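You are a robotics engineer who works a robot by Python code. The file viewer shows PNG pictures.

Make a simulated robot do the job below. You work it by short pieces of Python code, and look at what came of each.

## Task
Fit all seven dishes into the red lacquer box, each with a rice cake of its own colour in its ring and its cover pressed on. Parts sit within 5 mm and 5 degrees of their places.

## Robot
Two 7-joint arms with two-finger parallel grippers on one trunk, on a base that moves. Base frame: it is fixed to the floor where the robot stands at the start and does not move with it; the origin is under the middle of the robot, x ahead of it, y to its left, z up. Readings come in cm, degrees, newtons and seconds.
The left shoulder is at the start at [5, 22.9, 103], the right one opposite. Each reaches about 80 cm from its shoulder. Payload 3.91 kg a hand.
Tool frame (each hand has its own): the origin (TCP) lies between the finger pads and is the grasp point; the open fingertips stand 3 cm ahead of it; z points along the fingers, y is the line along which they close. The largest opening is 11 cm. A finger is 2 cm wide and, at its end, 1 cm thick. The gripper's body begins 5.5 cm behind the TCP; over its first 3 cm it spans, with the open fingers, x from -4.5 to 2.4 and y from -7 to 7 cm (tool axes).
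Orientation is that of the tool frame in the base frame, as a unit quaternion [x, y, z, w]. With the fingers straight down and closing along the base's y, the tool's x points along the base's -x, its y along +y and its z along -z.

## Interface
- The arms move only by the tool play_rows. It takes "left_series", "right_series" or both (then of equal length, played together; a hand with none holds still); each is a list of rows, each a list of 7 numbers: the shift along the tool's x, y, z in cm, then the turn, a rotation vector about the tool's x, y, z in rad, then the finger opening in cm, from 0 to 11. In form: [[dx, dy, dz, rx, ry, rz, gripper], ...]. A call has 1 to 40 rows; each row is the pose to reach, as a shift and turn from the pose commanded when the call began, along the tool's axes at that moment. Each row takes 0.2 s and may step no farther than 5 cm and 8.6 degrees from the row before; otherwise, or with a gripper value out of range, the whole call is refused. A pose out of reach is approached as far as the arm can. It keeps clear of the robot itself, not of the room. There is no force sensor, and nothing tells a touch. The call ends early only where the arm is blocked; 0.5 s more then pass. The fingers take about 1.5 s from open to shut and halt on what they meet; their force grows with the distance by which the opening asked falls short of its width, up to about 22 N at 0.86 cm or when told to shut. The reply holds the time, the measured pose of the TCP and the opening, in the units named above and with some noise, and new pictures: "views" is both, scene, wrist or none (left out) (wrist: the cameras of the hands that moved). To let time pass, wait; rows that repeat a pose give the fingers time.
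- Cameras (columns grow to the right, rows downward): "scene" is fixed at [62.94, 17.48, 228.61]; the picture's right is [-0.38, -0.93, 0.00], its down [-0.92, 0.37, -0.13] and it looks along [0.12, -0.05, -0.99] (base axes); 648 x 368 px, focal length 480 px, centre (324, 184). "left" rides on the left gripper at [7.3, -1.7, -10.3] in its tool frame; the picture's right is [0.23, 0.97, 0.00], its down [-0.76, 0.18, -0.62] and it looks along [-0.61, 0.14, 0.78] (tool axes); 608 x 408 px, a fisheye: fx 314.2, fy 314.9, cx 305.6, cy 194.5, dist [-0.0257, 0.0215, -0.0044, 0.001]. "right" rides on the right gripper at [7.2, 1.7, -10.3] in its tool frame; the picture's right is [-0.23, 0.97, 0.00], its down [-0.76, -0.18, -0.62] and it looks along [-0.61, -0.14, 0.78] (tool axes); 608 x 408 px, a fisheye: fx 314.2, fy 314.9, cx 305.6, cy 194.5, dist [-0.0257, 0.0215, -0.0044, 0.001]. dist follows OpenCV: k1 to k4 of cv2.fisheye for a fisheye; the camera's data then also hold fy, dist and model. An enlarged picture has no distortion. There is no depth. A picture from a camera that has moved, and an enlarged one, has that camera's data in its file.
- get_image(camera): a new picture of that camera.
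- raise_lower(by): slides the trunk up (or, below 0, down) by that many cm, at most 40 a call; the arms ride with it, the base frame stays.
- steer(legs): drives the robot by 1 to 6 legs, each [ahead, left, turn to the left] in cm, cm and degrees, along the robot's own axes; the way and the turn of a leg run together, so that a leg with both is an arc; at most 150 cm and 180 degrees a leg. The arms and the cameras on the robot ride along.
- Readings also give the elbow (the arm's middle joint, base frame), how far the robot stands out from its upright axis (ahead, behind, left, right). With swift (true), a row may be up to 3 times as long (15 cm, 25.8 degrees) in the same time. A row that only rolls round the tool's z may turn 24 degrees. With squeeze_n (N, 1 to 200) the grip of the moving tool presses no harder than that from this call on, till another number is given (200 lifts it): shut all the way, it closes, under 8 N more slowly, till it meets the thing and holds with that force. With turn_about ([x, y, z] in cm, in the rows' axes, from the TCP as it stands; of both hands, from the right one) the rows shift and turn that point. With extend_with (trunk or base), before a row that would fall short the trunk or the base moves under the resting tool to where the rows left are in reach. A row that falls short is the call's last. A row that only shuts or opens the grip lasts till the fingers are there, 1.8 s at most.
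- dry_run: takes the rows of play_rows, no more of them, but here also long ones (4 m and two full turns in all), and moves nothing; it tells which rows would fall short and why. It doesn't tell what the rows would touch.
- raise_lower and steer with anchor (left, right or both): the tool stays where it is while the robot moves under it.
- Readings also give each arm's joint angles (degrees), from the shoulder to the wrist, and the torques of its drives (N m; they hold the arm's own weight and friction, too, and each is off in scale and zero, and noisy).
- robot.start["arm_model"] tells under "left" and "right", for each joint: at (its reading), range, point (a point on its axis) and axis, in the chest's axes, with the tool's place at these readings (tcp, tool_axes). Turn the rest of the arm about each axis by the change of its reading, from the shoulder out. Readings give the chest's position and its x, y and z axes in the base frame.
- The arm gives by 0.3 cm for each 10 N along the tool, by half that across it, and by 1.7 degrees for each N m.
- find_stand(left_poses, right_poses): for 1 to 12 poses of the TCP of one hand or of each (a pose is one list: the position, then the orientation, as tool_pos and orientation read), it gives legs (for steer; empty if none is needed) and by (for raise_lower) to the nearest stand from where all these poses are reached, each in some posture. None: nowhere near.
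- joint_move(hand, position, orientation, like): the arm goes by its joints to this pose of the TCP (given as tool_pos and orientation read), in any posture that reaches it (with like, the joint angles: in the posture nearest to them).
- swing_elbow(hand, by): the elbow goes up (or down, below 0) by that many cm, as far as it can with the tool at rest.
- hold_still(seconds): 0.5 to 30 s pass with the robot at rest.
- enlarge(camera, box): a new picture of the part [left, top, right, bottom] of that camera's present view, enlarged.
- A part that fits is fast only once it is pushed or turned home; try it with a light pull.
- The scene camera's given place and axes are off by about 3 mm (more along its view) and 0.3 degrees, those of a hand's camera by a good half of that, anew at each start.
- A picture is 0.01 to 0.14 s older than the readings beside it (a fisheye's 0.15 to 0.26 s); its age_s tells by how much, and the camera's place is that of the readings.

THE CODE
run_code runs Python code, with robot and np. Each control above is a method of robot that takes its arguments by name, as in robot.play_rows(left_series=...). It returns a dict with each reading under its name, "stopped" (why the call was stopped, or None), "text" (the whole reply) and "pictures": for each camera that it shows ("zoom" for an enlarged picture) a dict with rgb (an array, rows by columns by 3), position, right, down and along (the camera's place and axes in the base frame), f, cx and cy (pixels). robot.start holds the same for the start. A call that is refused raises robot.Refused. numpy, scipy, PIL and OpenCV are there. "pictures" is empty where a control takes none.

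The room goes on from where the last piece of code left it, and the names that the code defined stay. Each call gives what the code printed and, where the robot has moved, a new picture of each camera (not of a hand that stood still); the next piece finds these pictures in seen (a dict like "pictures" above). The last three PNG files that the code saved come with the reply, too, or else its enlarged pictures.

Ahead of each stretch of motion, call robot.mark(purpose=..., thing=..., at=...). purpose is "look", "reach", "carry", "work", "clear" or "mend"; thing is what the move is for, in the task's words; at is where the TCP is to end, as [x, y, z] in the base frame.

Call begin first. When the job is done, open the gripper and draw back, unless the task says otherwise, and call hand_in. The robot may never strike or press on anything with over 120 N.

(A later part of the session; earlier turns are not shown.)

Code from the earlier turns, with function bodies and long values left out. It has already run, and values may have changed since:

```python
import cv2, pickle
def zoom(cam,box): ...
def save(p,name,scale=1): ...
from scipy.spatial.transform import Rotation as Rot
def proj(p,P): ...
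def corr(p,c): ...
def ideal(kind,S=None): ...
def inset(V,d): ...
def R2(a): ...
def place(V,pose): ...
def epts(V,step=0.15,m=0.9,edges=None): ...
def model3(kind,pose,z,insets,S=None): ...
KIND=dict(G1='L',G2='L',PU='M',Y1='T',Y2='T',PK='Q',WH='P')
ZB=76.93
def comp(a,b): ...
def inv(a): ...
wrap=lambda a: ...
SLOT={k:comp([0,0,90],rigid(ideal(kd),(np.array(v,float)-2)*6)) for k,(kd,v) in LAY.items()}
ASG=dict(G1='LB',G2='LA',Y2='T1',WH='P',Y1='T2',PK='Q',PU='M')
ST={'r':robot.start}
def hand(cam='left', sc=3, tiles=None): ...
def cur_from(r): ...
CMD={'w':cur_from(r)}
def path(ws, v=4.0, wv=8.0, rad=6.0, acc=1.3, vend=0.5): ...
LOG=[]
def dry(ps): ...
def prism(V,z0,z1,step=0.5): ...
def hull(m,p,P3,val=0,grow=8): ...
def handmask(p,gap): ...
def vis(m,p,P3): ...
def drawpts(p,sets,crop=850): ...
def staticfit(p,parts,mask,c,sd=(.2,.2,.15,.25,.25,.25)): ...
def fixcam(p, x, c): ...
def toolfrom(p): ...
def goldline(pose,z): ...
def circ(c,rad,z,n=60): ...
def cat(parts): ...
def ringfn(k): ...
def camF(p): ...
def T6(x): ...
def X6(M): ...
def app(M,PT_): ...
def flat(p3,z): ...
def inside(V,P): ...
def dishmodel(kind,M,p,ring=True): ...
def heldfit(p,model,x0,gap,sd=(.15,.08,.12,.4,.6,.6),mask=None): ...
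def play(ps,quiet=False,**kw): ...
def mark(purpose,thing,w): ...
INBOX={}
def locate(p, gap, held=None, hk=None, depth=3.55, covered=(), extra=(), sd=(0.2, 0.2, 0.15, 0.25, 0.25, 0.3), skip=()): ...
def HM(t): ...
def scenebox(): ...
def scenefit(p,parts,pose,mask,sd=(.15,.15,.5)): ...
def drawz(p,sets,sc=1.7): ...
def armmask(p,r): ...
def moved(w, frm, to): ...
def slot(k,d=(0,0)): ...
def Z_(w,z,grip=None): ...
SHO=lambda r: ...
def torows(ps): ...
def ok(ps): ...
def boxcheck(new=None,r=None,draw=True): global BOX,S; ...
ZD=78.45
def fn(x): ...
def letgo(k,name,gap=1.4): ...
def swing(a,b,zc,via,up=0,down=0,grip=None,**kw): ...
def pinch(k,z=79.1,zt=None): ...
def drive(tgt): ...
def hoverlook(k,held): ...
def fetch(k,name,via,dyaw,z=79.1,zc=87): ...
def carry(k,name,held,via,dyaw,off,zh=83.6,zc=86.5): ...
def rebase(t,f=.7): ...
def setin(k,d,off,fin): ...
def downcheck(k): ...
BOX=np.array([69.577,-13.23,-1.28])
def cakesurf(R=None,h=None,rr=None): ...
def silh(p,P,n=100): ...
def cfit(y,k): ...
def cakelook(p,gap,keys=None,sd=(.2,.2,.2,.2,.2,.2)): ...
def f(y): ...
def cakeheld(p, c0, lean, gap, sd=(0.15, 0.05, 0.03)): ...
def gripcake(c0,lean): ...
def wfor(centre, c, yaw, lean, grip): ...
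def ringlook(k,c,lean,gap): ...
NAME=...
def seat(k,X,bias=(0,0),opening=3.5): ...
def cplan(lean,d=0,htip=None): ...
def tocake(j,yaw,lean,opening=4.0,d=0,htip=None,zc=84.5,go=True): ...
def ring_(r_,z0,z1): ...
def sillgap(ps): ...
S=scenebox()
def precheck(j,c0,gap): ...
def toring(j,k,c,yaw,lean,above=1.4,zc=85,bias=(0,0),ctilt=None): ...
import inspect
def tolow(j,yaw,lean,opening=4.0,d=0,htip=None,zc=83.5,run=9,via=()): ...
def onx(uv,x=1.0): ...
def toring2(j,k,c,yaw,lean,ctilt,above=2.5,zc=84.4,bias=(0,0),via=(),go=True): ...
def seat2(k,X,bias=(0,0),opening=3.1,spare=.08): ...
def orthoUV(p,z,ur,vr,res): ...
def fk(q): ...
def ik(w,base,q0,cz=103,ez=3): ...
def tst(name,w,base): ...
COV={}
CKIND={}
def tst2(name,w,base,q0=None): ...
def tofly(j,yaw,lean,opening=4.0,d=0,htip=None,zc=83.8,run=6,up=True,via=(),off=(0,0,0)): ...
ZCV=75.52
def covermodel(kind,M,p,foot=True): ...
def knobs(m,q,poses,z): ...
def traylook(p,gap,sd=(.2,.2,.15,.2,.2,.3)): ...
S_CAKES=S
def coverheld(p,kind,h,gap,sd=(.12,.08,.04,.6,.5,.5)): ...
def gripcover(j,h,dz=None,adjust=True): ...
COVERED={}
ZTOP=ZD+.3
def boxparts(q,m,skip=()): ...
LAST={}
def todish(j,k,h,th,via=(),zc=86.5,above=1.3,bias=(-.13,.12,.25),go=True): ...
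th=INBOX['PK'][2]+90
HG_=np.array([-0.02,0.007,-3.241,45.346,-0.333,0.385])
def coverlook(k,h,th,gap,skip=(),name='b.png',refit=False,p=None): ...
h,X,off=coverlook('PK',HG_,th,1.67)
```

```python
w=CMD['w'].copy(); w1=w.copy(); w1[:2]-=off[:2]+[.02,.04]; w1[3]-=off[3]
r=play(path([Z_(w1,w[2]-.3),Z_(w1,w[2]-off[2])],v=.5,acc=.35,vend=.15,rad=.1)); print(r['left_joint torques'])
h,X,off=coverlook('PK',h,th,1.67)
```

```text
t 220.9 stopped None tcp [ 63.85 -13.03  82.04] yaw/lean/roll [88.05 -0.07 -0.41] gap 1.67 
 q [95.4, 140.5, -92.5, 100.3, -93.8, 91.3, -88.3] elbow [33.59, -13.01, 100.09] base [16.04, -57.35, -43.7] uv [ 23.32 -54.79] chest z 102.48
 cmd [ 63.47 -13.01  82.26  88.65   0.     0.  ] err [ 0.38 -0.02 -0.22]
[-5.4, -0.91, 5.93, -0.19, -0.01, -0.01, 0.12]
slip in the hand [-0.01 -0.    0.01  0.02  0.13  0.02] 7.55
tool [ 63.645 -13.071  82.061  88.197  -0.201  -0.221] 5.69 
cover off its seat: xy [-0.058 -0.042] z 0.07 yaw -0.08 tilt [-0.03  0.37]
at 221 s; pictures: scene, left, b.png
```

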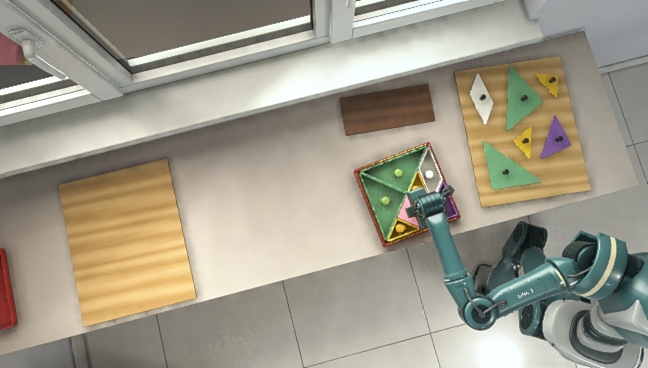

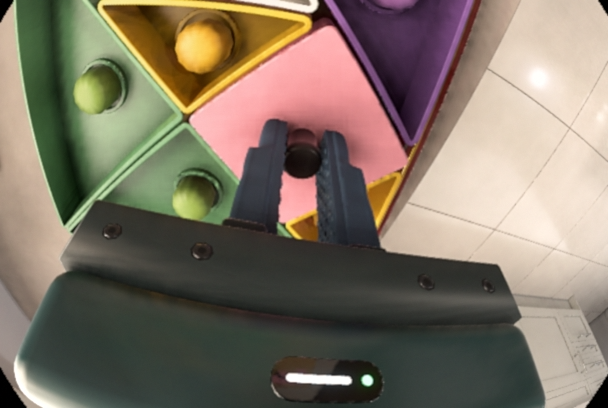

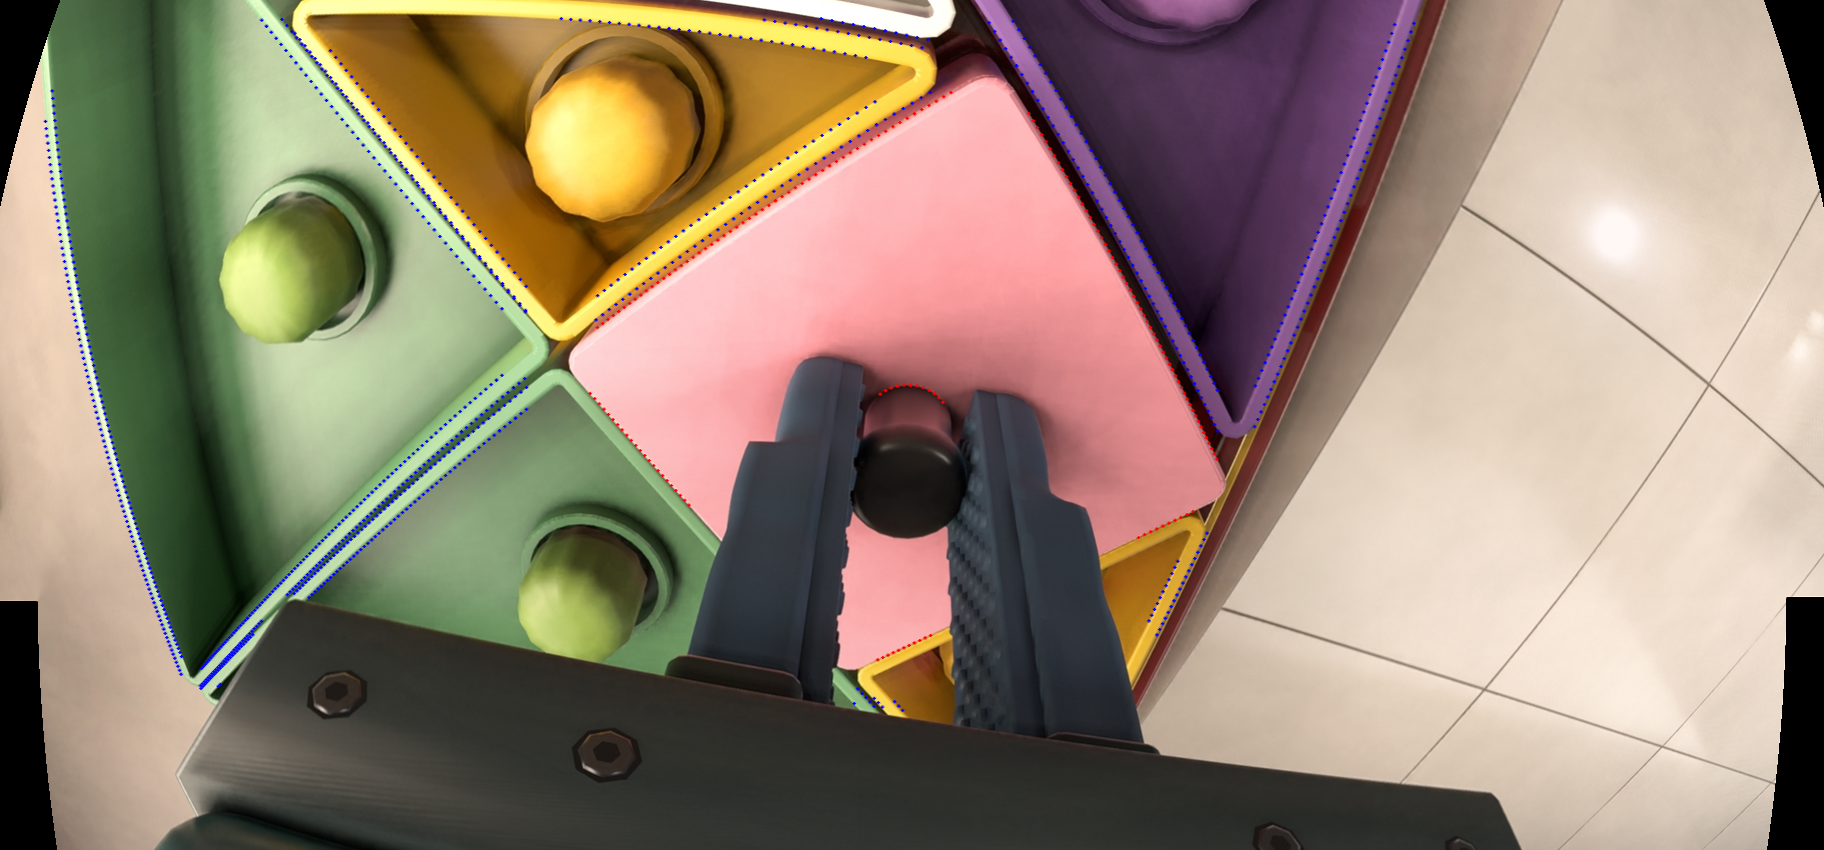

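```python
def force(r,r0):
    q=np.array(r['left_joint angles']); p0,R0_,_=fk(q); J=[]
    for i in range(7):
        d=np.zeros(7); d[i]=.1; p1,R1,_=fk(q+d); J.append(np.r_[(p1-p0)/100,Rot.from_matrix(R1@R0_.T).as_rotvec()]/np.radians(.1))
    J=np.array(J); dt=np.array(r['left_joint torques'])-np.array(r0['left_joint torques'])
    Wt=np.array([1,1,1,1,2,2,2.]); A=np.vstack([J*Wt[:,None],np.diag([.03,.03,0,1,1,1])]); F=np.linalg.lstsq(A,np.r_[dt*Wt,np.zeros(6)],rcond=None)[0]
    return np.r_[np.array(r['chest axes']).T@F[:3],F[3:]].round(1)
r_free=LOG[-2][1]; print(force(ST['r'],r_free))
w=CMD['w'].copy(); mark('work','pink cover',Z_(w,w[2]-.3))
r=play([Z_(w,w[2]-d) for d in (.2,.45,.7,.85)]); print(r['left_joint torques'],'force on the cover',force(r,r_free))
h,X,off=coverlook('PK',h,th,1.67)
```

```text
[ 2.6  0.4 -3.7 -0.3  0.1 -0. ]
t 221.8 stopped None tcp [ 63.7  -13.03  81.91] yaw/lean/roll [88.05 -0.07 -0.57] gap 1.67 
 q [95.4, 140.6, -92.9, 100.3, -93.9, 90.8, -88.4] elbow [33.59, -13.01, 100.09] base [16.05, -57.35, -43.7] uv [ 23.33 -54.79] chest z 102.47
 cmd [ 63.47 -13.01  81.41  88.65   0.     0.  ] err [ 0.23 -0.02  0.5 ]
[-4.78, -0.04, 0.12, 0.31, 0.16, -0.21, 0.08] force on the cover [  1.2  -1.4 -22.2   0.1  -0.1  -0. ]
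slip in the hand [-0.01 -0.    0.03  0.03 -0.06 -0.12] 8.67
tool [ 63.668 -13.136  81.932  88.198  -0.136  -0.335] 5.79 
cover off its seat: xy [-0.028 -0.103] z -0.06 yaw -0.08 tilt [0.   0.25]
at 222 s; pictures: scene, b.png
```

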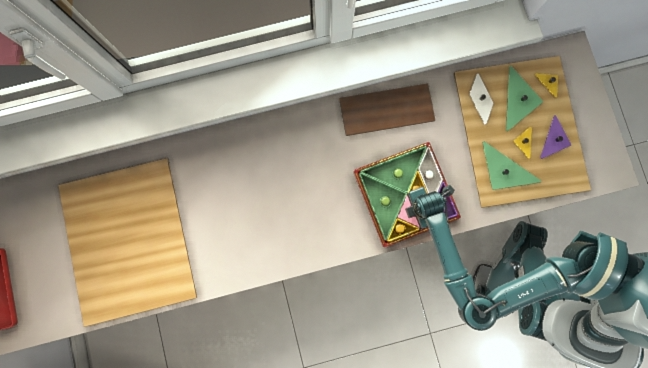

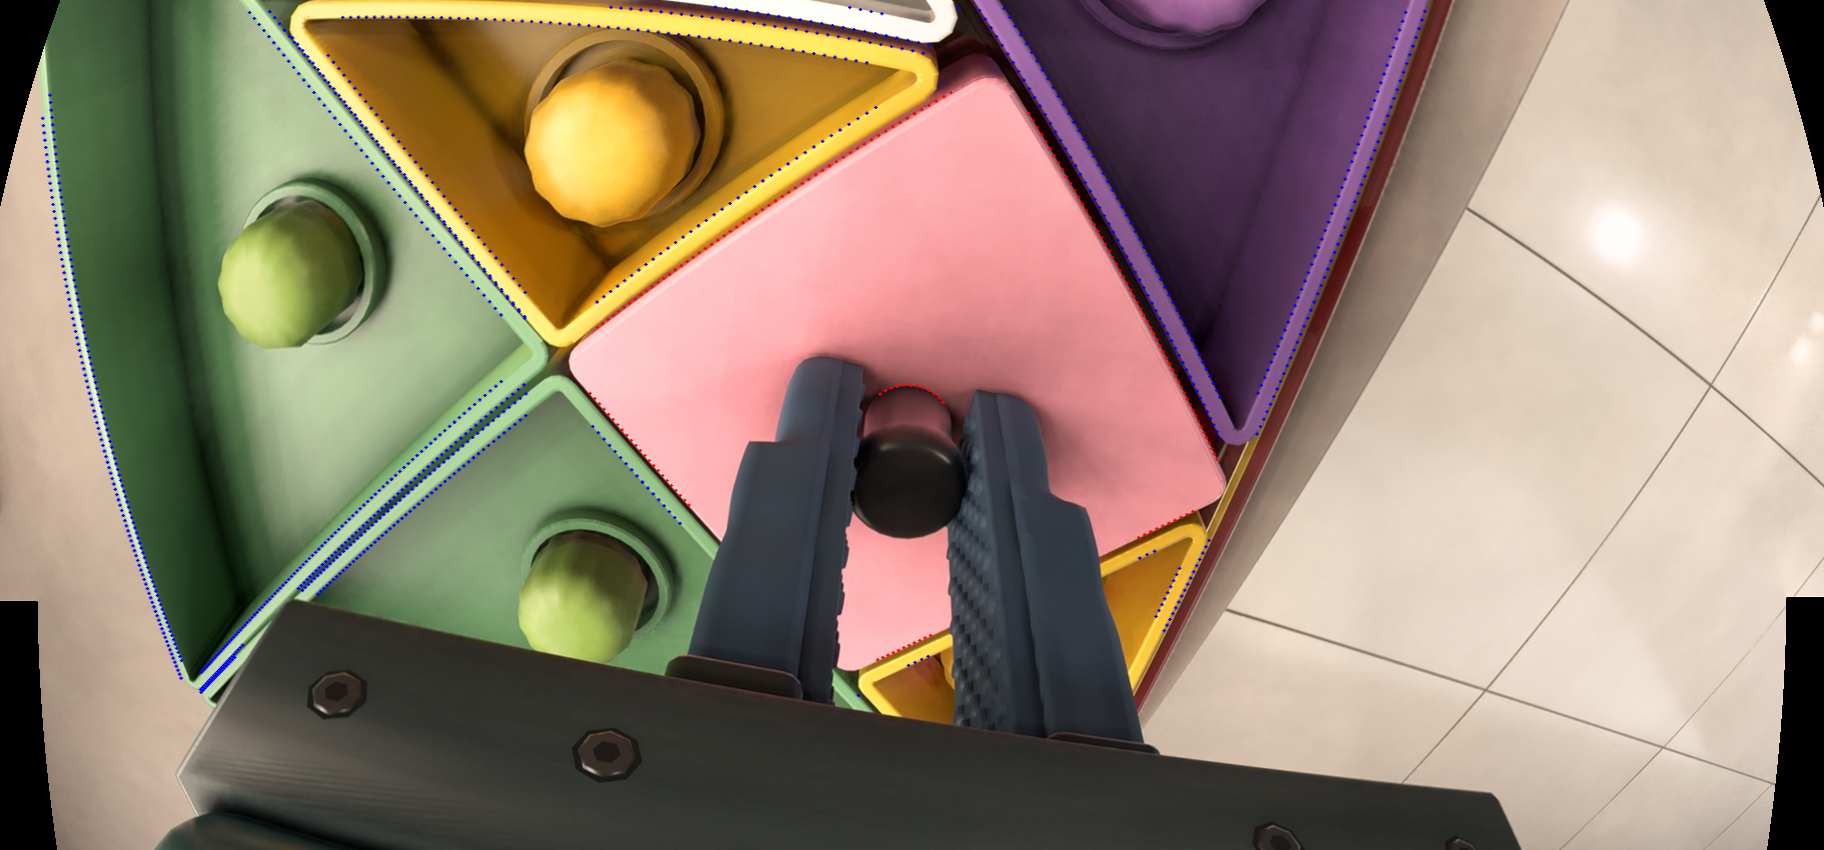

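```python
def strip(boxes,sc=1): return np.hstack([cv2.resize(zoom('left',b)['rgb'],None,fx=sc,fy=sc) for b in boxes])
BX=[[180,70,260,150],[280,0,360,80],[350,110,430,190]]
A_=strip(BX); rp=ST['r']; w=CMD['w'].copy(); zs=cur_from(rp)[2]
r=play([Z_(w,z) for z in np.linspace(w[2],zs+.25+.6,5)[1:]]); print('force',force(r,r_free))
B_=strip(BX); save(np.vstack([A_,B_]),'a.png')
h,X,off=coverlook('PK',h,th,1.67)
```

```text
t 222.9 stopped None tcp [ 63.65 -12.99  82.41] yaw/lean/roll [88.05 -0.15 -0.49] gap 1.67 
 q [94.6, 140.6, -91.6, 100.4, -93.0, 91.5, -88.3] elbow [33.76, -13.07, 100.43] base [16.05, -57.35, -43.7] uv [ 23.33 -54.79] chest z 102.52
 cmd [ 63.47 -13.01  82.76  88.65   0.     0.  ] err [ 0.18  0.02 -0.35]
force [-0.6 -0.2 -0.5  0.1 -0.1 -0.1]
slip in the hand [-0.    0.    0.03  0.05 -0.17 -0.04] 7.18
tool [ 63.721 -13.14   82.296  88.18   -0.238  -0.203] 5.54 
cover off its seat: xy [ 0.018 -0.113] z 0.31 yaw -0.1 tilt [-0.02  0.41]
at 223 s; pictures: scene, left, a.png, b.png
```

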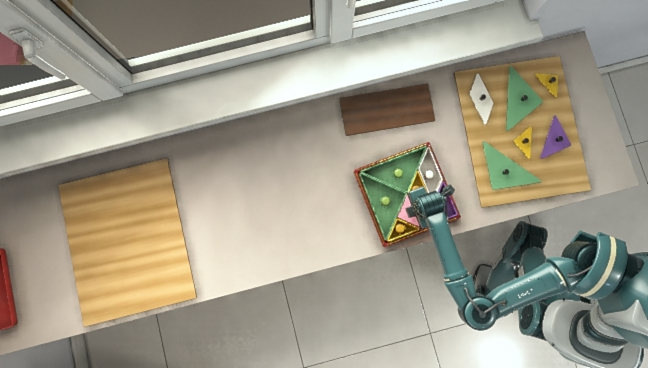

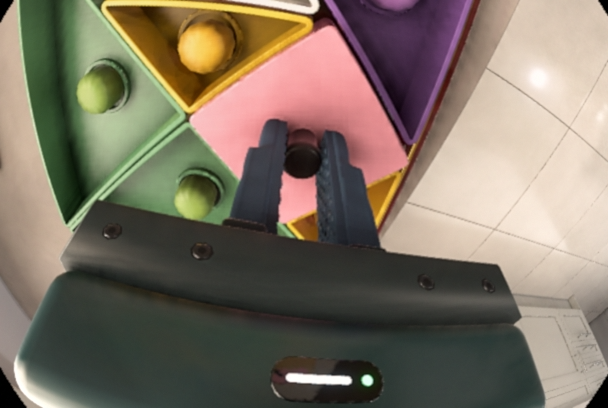

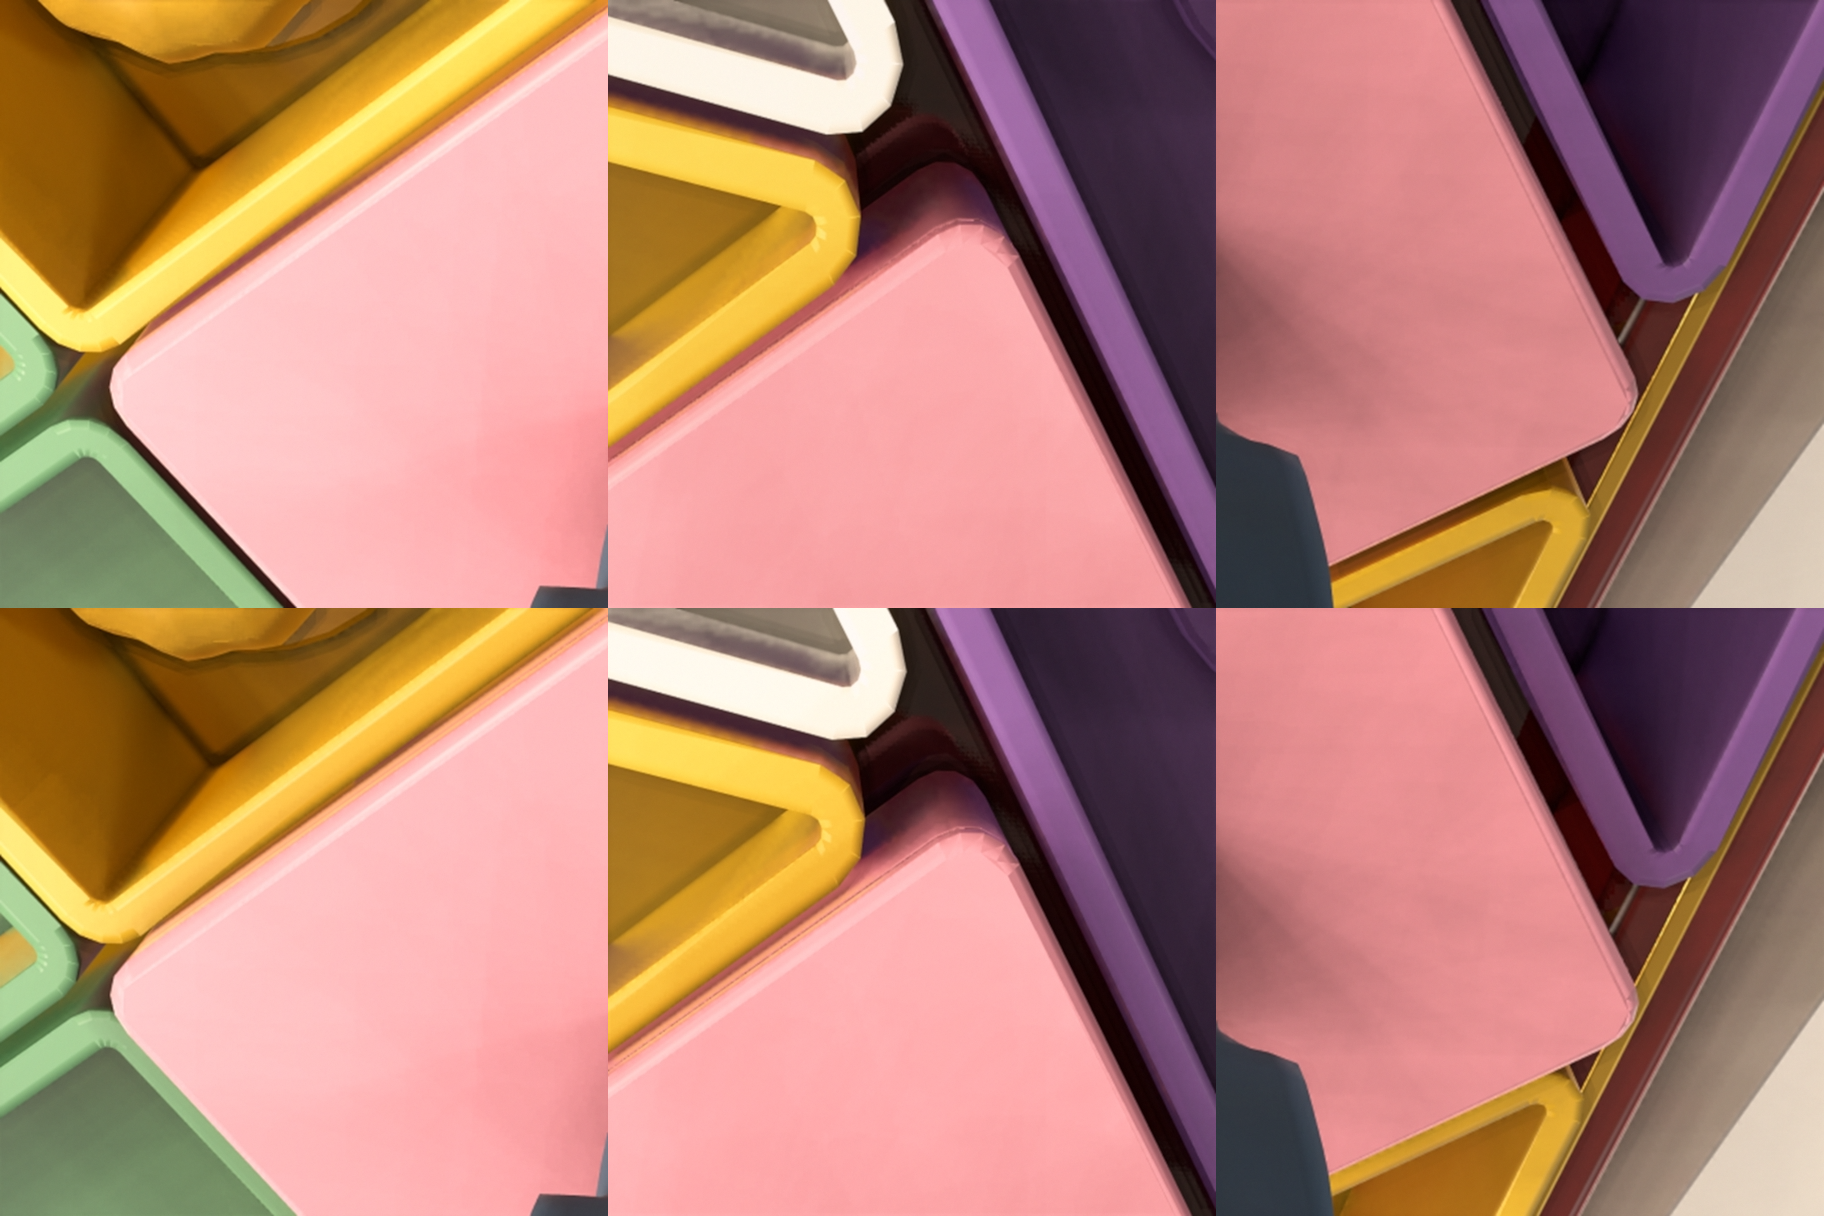

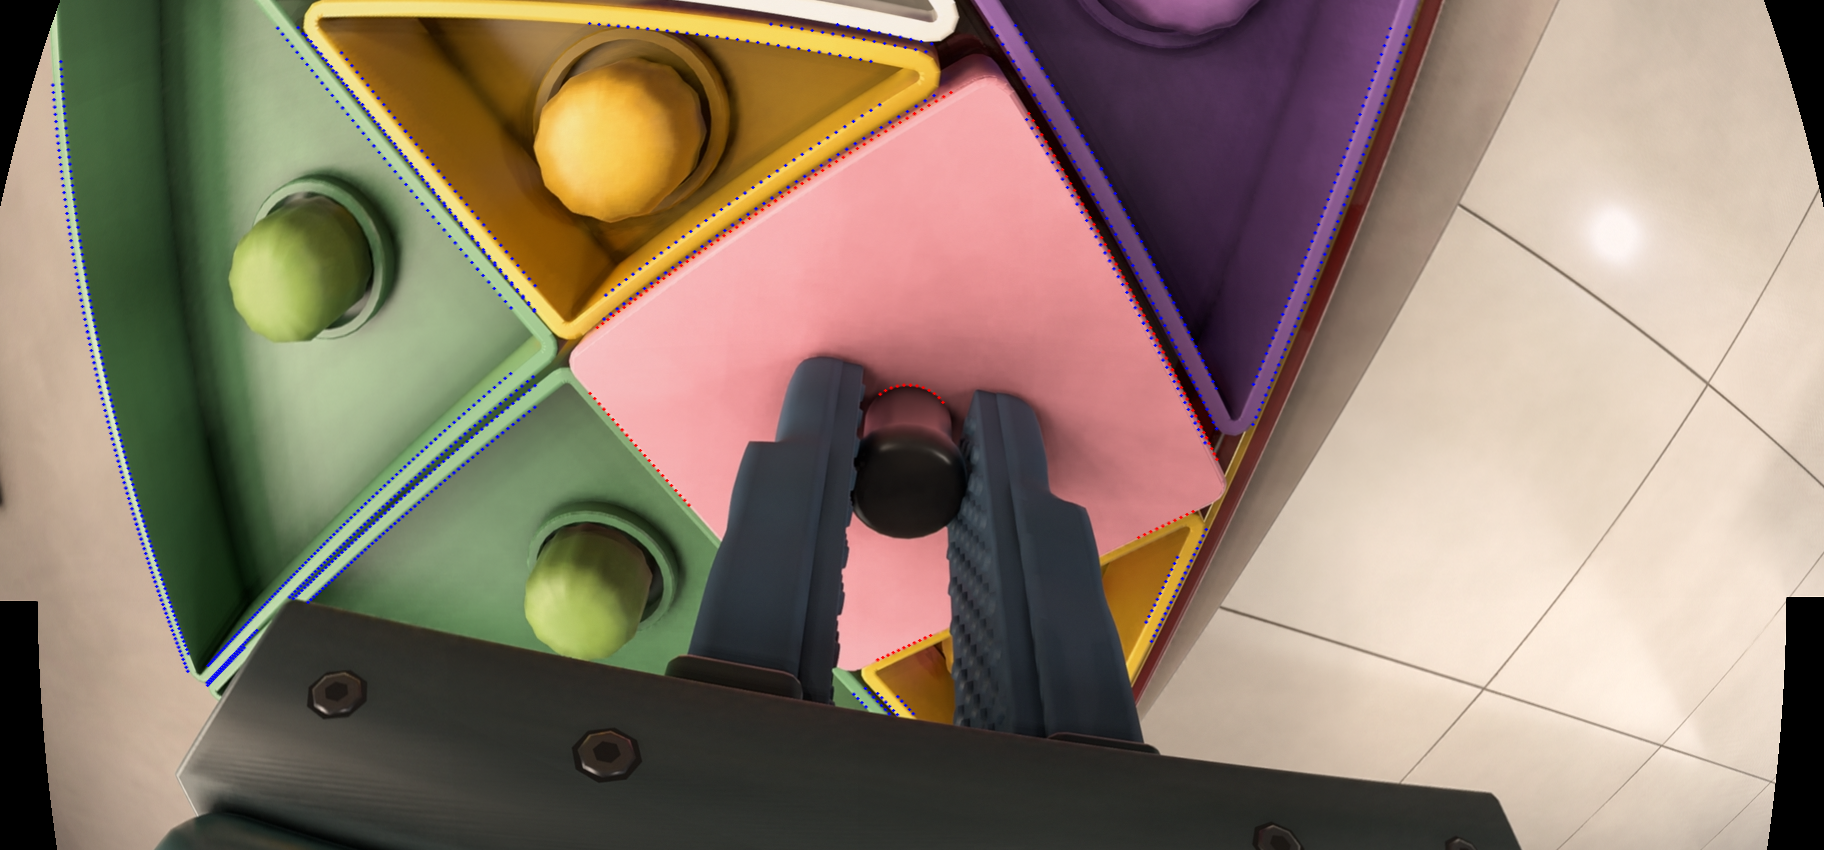

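```python
a_=cv2.resize(A_[100:330,800:1080],None,fx=3,fy=3,interpolation=cv2.INTER_CUBIC); b2=cv2.resize(B_[100:330,800:1080],None,fx=3,fy=3,interpolation=cv2.INTER_CUBIC)
a3=cv2.resize(A_[150:380,90:370],None,fx=3,fy=3,interpolation=cv2.INTER_CUBIC); b3=cv2.resize(B_[150:380,90:370],None,fx=3,fy=3,interpolation=cv2.INTER_CUBIC)
save(np.vstack([np.hstack([a_,b2]),np.hstack([a3,b3])]),'a.png')
```

```text
at 223 s; pictures: a.png
```

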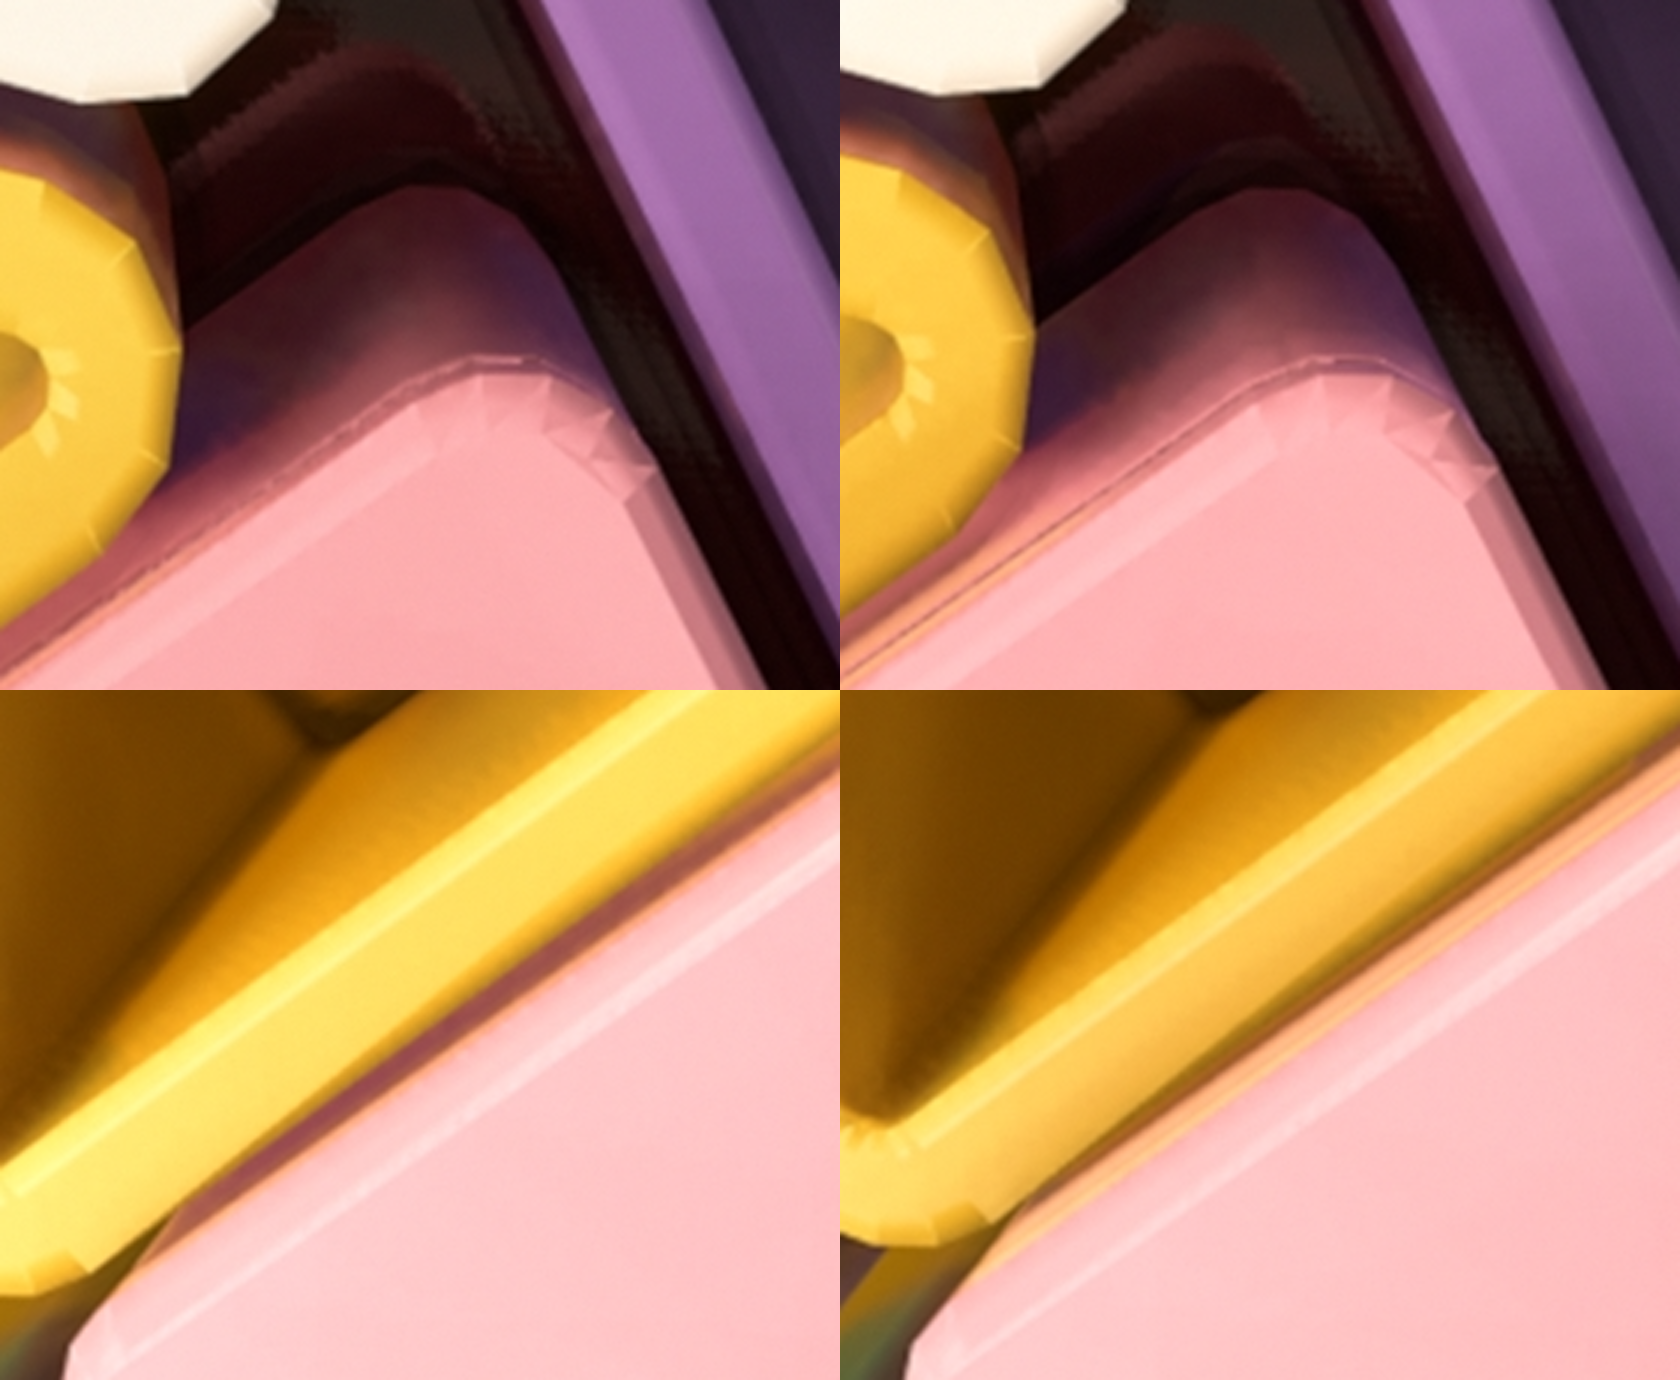

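```python
def setback(k,off,zs,e=-.3,extra=.1,opening=3.4,gain=.6):
    w=CMD['w'].copy(); e=cur_from(ST['r'])[2]-w[2]; w1=w.copy(); w1[:2]-=gain*off[:2]; z=zs-e-extra
    play([Z_(w1,(w[2]+z)/2-.05),Z_(w1,z)],quiet=True)
    mark('clear',NAME[k]+' cover',Z_(w1,86.5)); r=play([Z_(w1,z,opening)],quiet=True); COVERED[k]=True; print('let go at',np.round(r['left_tool_pos'],2),'seat z',zs)
def tocover(j,name,yaw,via=(),zc=86.8,bias=(-.1,0,0),go=True):
    w=CMD['w'].copy(); tgt=np.r_[np.r_[COV[j][:2],ZCV+3.3]+bias,yaw,0,3.8]
    ps=swing(w,tgt,zc,via,up=2.4,down=2.6,v=4.3,acc=1.1,vend=.3,dec=.7); print('to',tgt.round(2),len(ps),'rows; sill',sillgap(ps)); print(ps.round(1)[[1,2,3,4,5,-7,-6,-5,-4,-3,-2]])
    assert ok(ps) and sillgap(ps)>1
    if not go: return
    mark('reach',name+' cover',tgt); r=play(ps)
    p=hand(); t,v,Pf,q=traylook(p,r['left_finger_gap']); h=X6(np.linalg.inv(HM(t))@T6(flat(COV[j],ZCV))); print('tool',t,round(v,2),'cover in hand frame',h)
    save(drawpts(q,[(Pf,(255,0,0))]),'b.png'); return h
def boxcheck2(draw=True):
    global BOX,S
    S=scenebox(); m=armmask(S,ST['r']); sets=[]; m2=m.copy(); knobs(m,S,[INBOX[i] for i in COVERED],ZTOP)
    for k in INBOX: hull(m2,S,prism(place(ideal(KIND[k]),INBOX[k]),ZB,ZTOP),grow=0)
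    bp,v,fr,Pg=scenefit(S,goldline(BOX,ZB),BOX,m2); print('box',bp,round(v,1),round(fr,2))
    if fr>.5: BOX=bp
    mo=m.copy()
    for k in COVERED: hull(mo,S,prism(place(inset(ideal(KIND[k]),.06),INBOX[k]),ZD,ZTOP),grow=0)
    for k in INBOX:
        if k in COVERED:
            M=T6(flat(INBOX[k],ZTOP)); pose,v,fr,Pf=scenefit(S,app(M,model3(KIND[k],[0,0,0],-.08,[.08])),INBOX[k],m,sd=(.08,.08,.3))
        else:
            M=T6(flat(INBOX[k],ZD)); pose,v,fr,Pf=scenefit(S,app(M,dishmodel(KIND[k],M,S,ring=False)),INBOX[k],mo,sd=(.1,.1,.4))
        sets.append((Pf[::2],(255,0,0))); e=comp(inv(BOX),pose)-SLOT[ASG[k]]; e[2]=wrap(e[2]); print(k,pose,'moved',(pose-INBOX[k]).round(2),'off slot',e.round(2),round(v,1),round(fr,2))
        if fr>.6: INBOX[k]=pose
    if draw: save(drawz(S,sets),'a.png')
setback('PK',off,zs)
h=tocover('PU','purple',COV['PU'][2]+225)
boxcheck2()
```

```text
let go at [ 63.8  -12.98  81.96] seat z 81.91
to [ 67.24 -65.9   78.82  91.9    0.     3.8 ] 20 rows; sill 21.7
[[ 63.5 -12.9  84.5  88.6   0.    3.4]
 [ 63.6 -14.3  86.7  88.7   0.    3.4]
 [ 63.8 -18.1  86.8  89.    0.    3.4]
 [ 64.1 -22.3  86.8  89.2   0.    3.5]
 [ 64.4 -26.5  86.8  89.5   0.    3.5]
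 [ 66.8 -59.9  86.8  91.5   0.    3.8]
 [ 67.1 -63.5  86.2  91.7   0.    3.8]
 [ 67.2 -65.5  84.   91.9   0.    3.8]
 [ 67.2 -65.9  81.7  91.9   0.    3.8]
 [ 67.2 -65.9  80.1  91.9   0.    3.8]
 [ 67.2 -65.9  79.1  91.9   0.    3.8]]
t 228.9 stopped None tcp [ 67.41 -65.97  78.81] yaw/lean/roll [91.46 -0.49 -0.32] gap 3.73 
 q [82.4, 62.4, -88.8, 108.3, -95.5, 85.4, 1.3] elbow [65.17, -36.06, 100.21] base [16.05, -57.35, -43.7] uv [ 23.33 -54.79] chest z 102.19
 cmd [ 67.24 -65.9   78.82  91.9    0.     3.8 ] err [ 0.17 -0.07 -0.01]
tool [ 67.304 -66.052  78.885  91.612  -0.363  -0.125] 4.8 cover in hand frame [  0.171  -0.032  -3.364 135.282   0.17   -0.345]
box [ 69.587 -13.217  -1.258] 4.7 0.89
G2 [ 69.81   -6.135 268.548] moved [-0.01 -0.01 -0.01] off slot [ 0.07  0.06 -0.19] 6.2 1.0
Y2 [60.168 -6.845 -1.034] moved [-0.09  0.06  0.56] off slot [-0.04  0.16  0.22] 7.4 1.0
G1 [ 76.626 -13.382 178.896] moved [ 0. -0.  0.] off slot [ 0.01 -0.01  0.15] 6.3 1.0
WH [ 72.421 -22.34   88.314] moved [ 0. -0. -0.] off slot [ 0.03 -0.06 -0.43] 7.4 1.0
Y1 [ 69.603 -16.7    88.862] moved [-0.01  0.01  0.01] off slot [0.09 0.03 0.12] 7.5 0.96
PK [ 63.307 -13.076  44.473] moved [-0.4  -0.01  0.85] off slot [-0.28  0.    0.73] 7.0 1.0
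PU [ 60.902 -21.615 224.257] moved [-0.05  0.05  0.55] off slot [-0.01 -0.1   0.52] 6.6 1.0
at 229 s; pictures: scene, left, b.png, a.png
```

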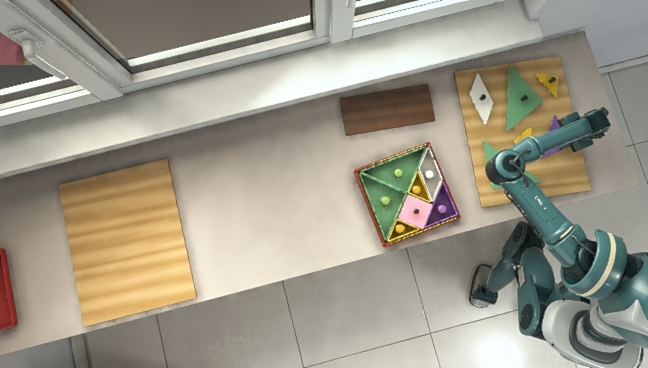

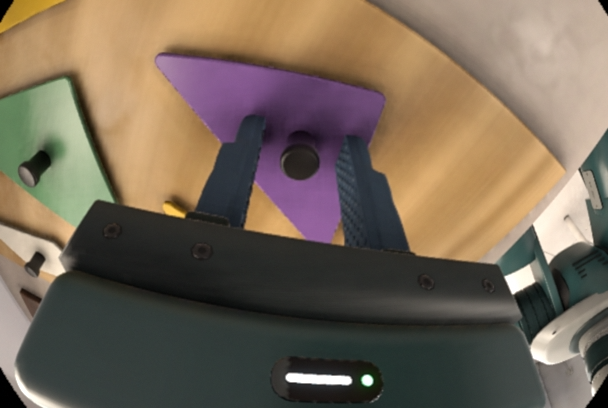

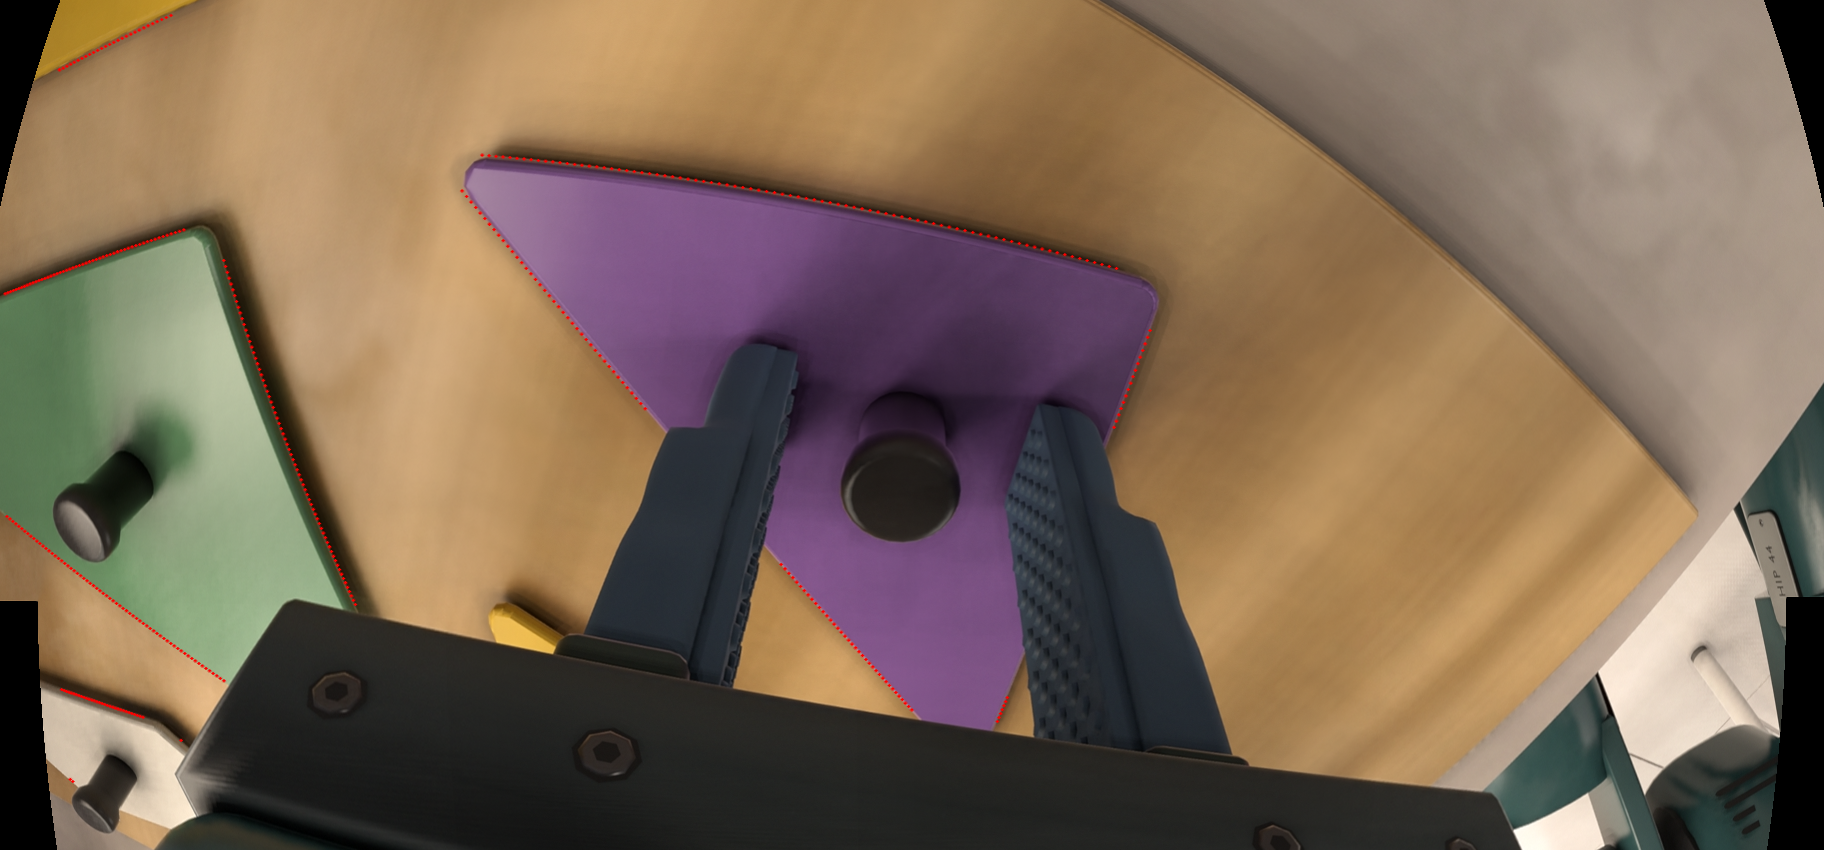

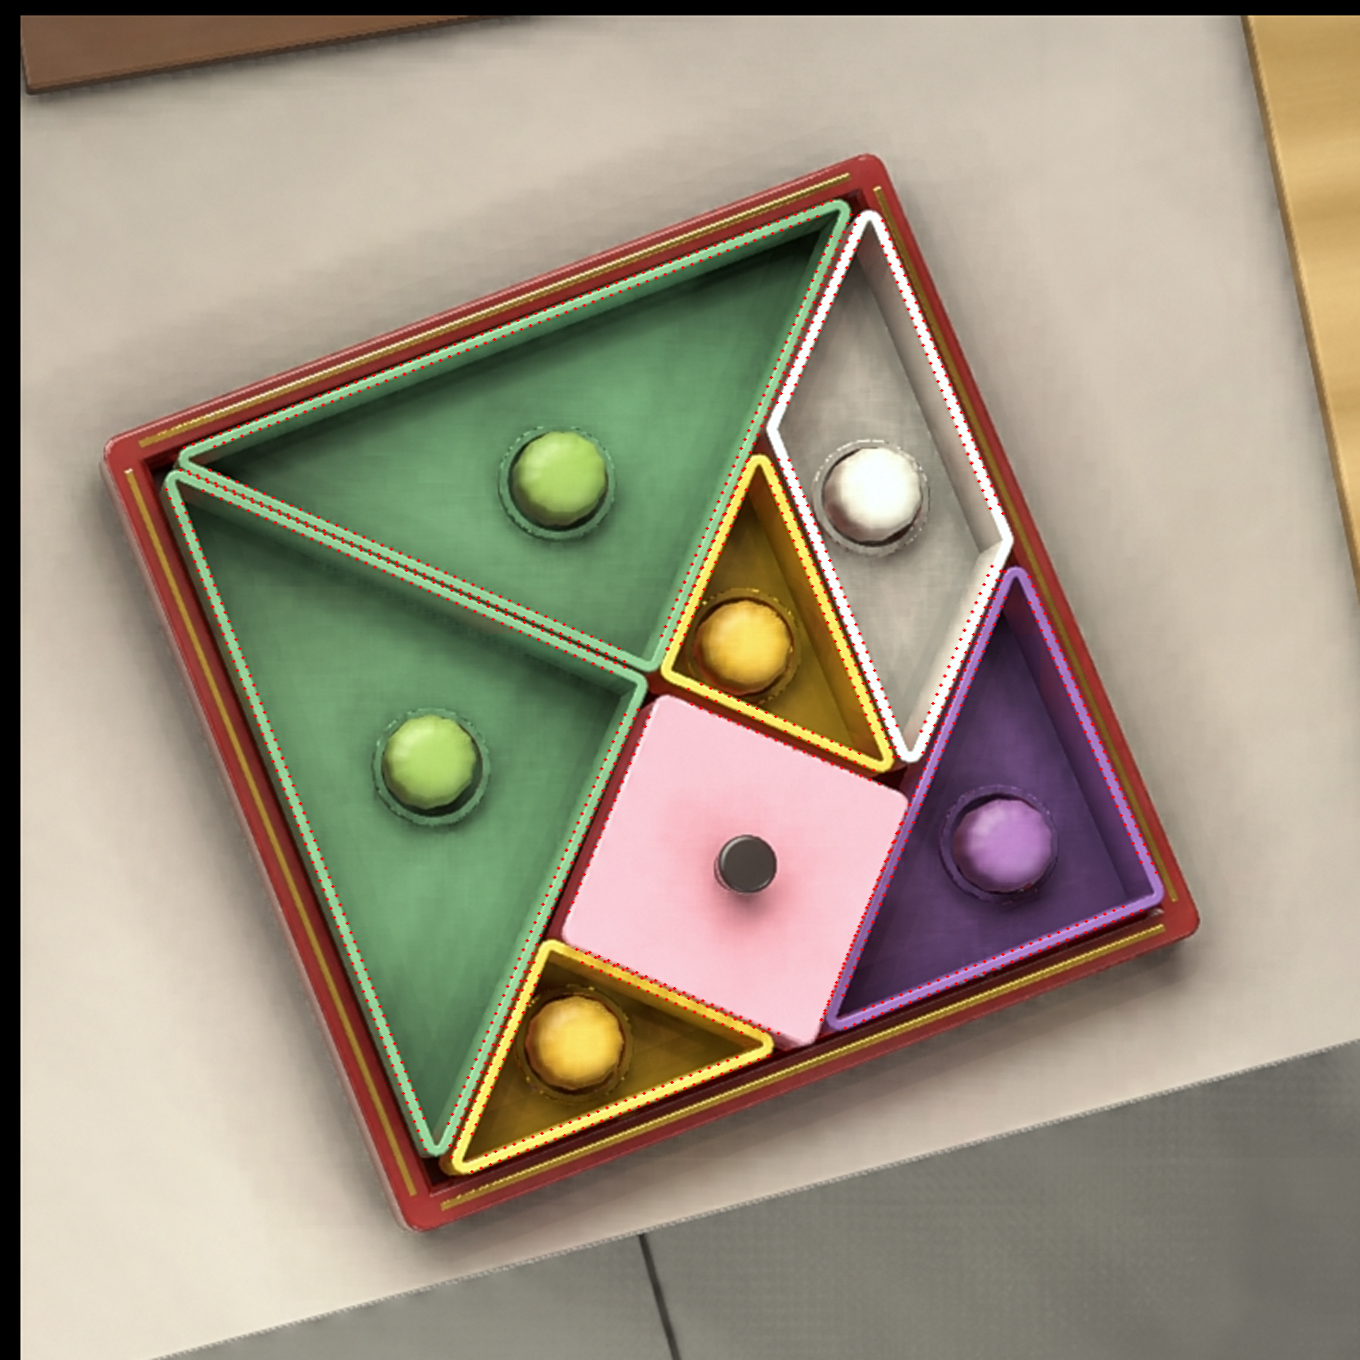

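```python
def gaps(k,poses=None):
    poses=poses or INBOX; out={}
    def rounded(k):
        V=inset(ideal(KIND[k]),.06); P,N,I=epts(V,step=.1,m=.7); return place(P,poses[k])
    A=rounded(k)
    for j in poses:
        if j==k: continue
        V=place(inset(ideal(KIND[j]),.06),poses[j]); E=np.roll(V,-1,0)-V; E/=np.linalg.norm(E,axis=1)[:,None]; N=np.c_[E[:,1],-E[:,0]]
        d=((A[:,None]-V[None])*N[None]).sum(2).max(1); o=d<.75
        if o.sum()>25: out[j]=(round(float(d[o].min()),2),round(float(np.median(d[o])),2))
    return out
for k in INBOX: print(k,gaps(k))
u_,v_=proj(S,[np.r_[INBOX['PK'][:2],ZTOP]])[0].astype(int)
save(np.hstack([cv2.resize(s_['rgb'][v_-130:v_+130,u_-130:u_+130],None,fx=3.5,fy=3.5,interpolation=cv2.INTER_CUBIC) for s_ in (S_CAKES,S)]),'a.png')
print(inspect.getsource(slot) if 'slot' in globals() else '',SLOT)
```

```text
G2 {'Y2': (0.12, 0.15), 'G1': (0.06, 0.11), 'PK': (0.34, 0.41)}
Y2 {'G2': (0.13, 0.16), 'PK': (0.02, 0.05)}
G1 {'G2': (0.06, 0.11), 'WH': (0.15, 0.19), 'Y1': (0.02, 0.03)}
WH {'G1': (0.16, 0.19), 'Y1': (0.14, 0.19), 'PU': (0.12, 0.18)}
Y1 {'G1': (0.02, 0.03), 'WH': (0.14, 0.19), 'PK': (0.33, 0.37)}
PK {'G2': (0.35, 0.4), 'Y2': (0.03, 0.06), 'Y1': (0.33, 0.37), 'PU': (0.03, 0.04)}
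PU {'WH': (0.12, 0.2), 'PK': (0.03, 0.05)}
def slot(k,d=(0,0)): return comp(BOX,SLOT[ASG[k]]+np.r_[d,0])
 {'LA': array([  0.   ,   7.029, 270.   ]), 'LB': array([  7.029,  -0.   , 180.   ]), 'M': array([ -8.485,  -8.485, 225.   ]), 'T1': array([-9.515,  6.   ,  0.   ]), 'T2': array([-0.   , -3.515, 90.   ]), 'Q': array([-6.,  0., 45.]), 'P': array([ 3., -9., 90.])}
at 229 s; pictures: a.png
```

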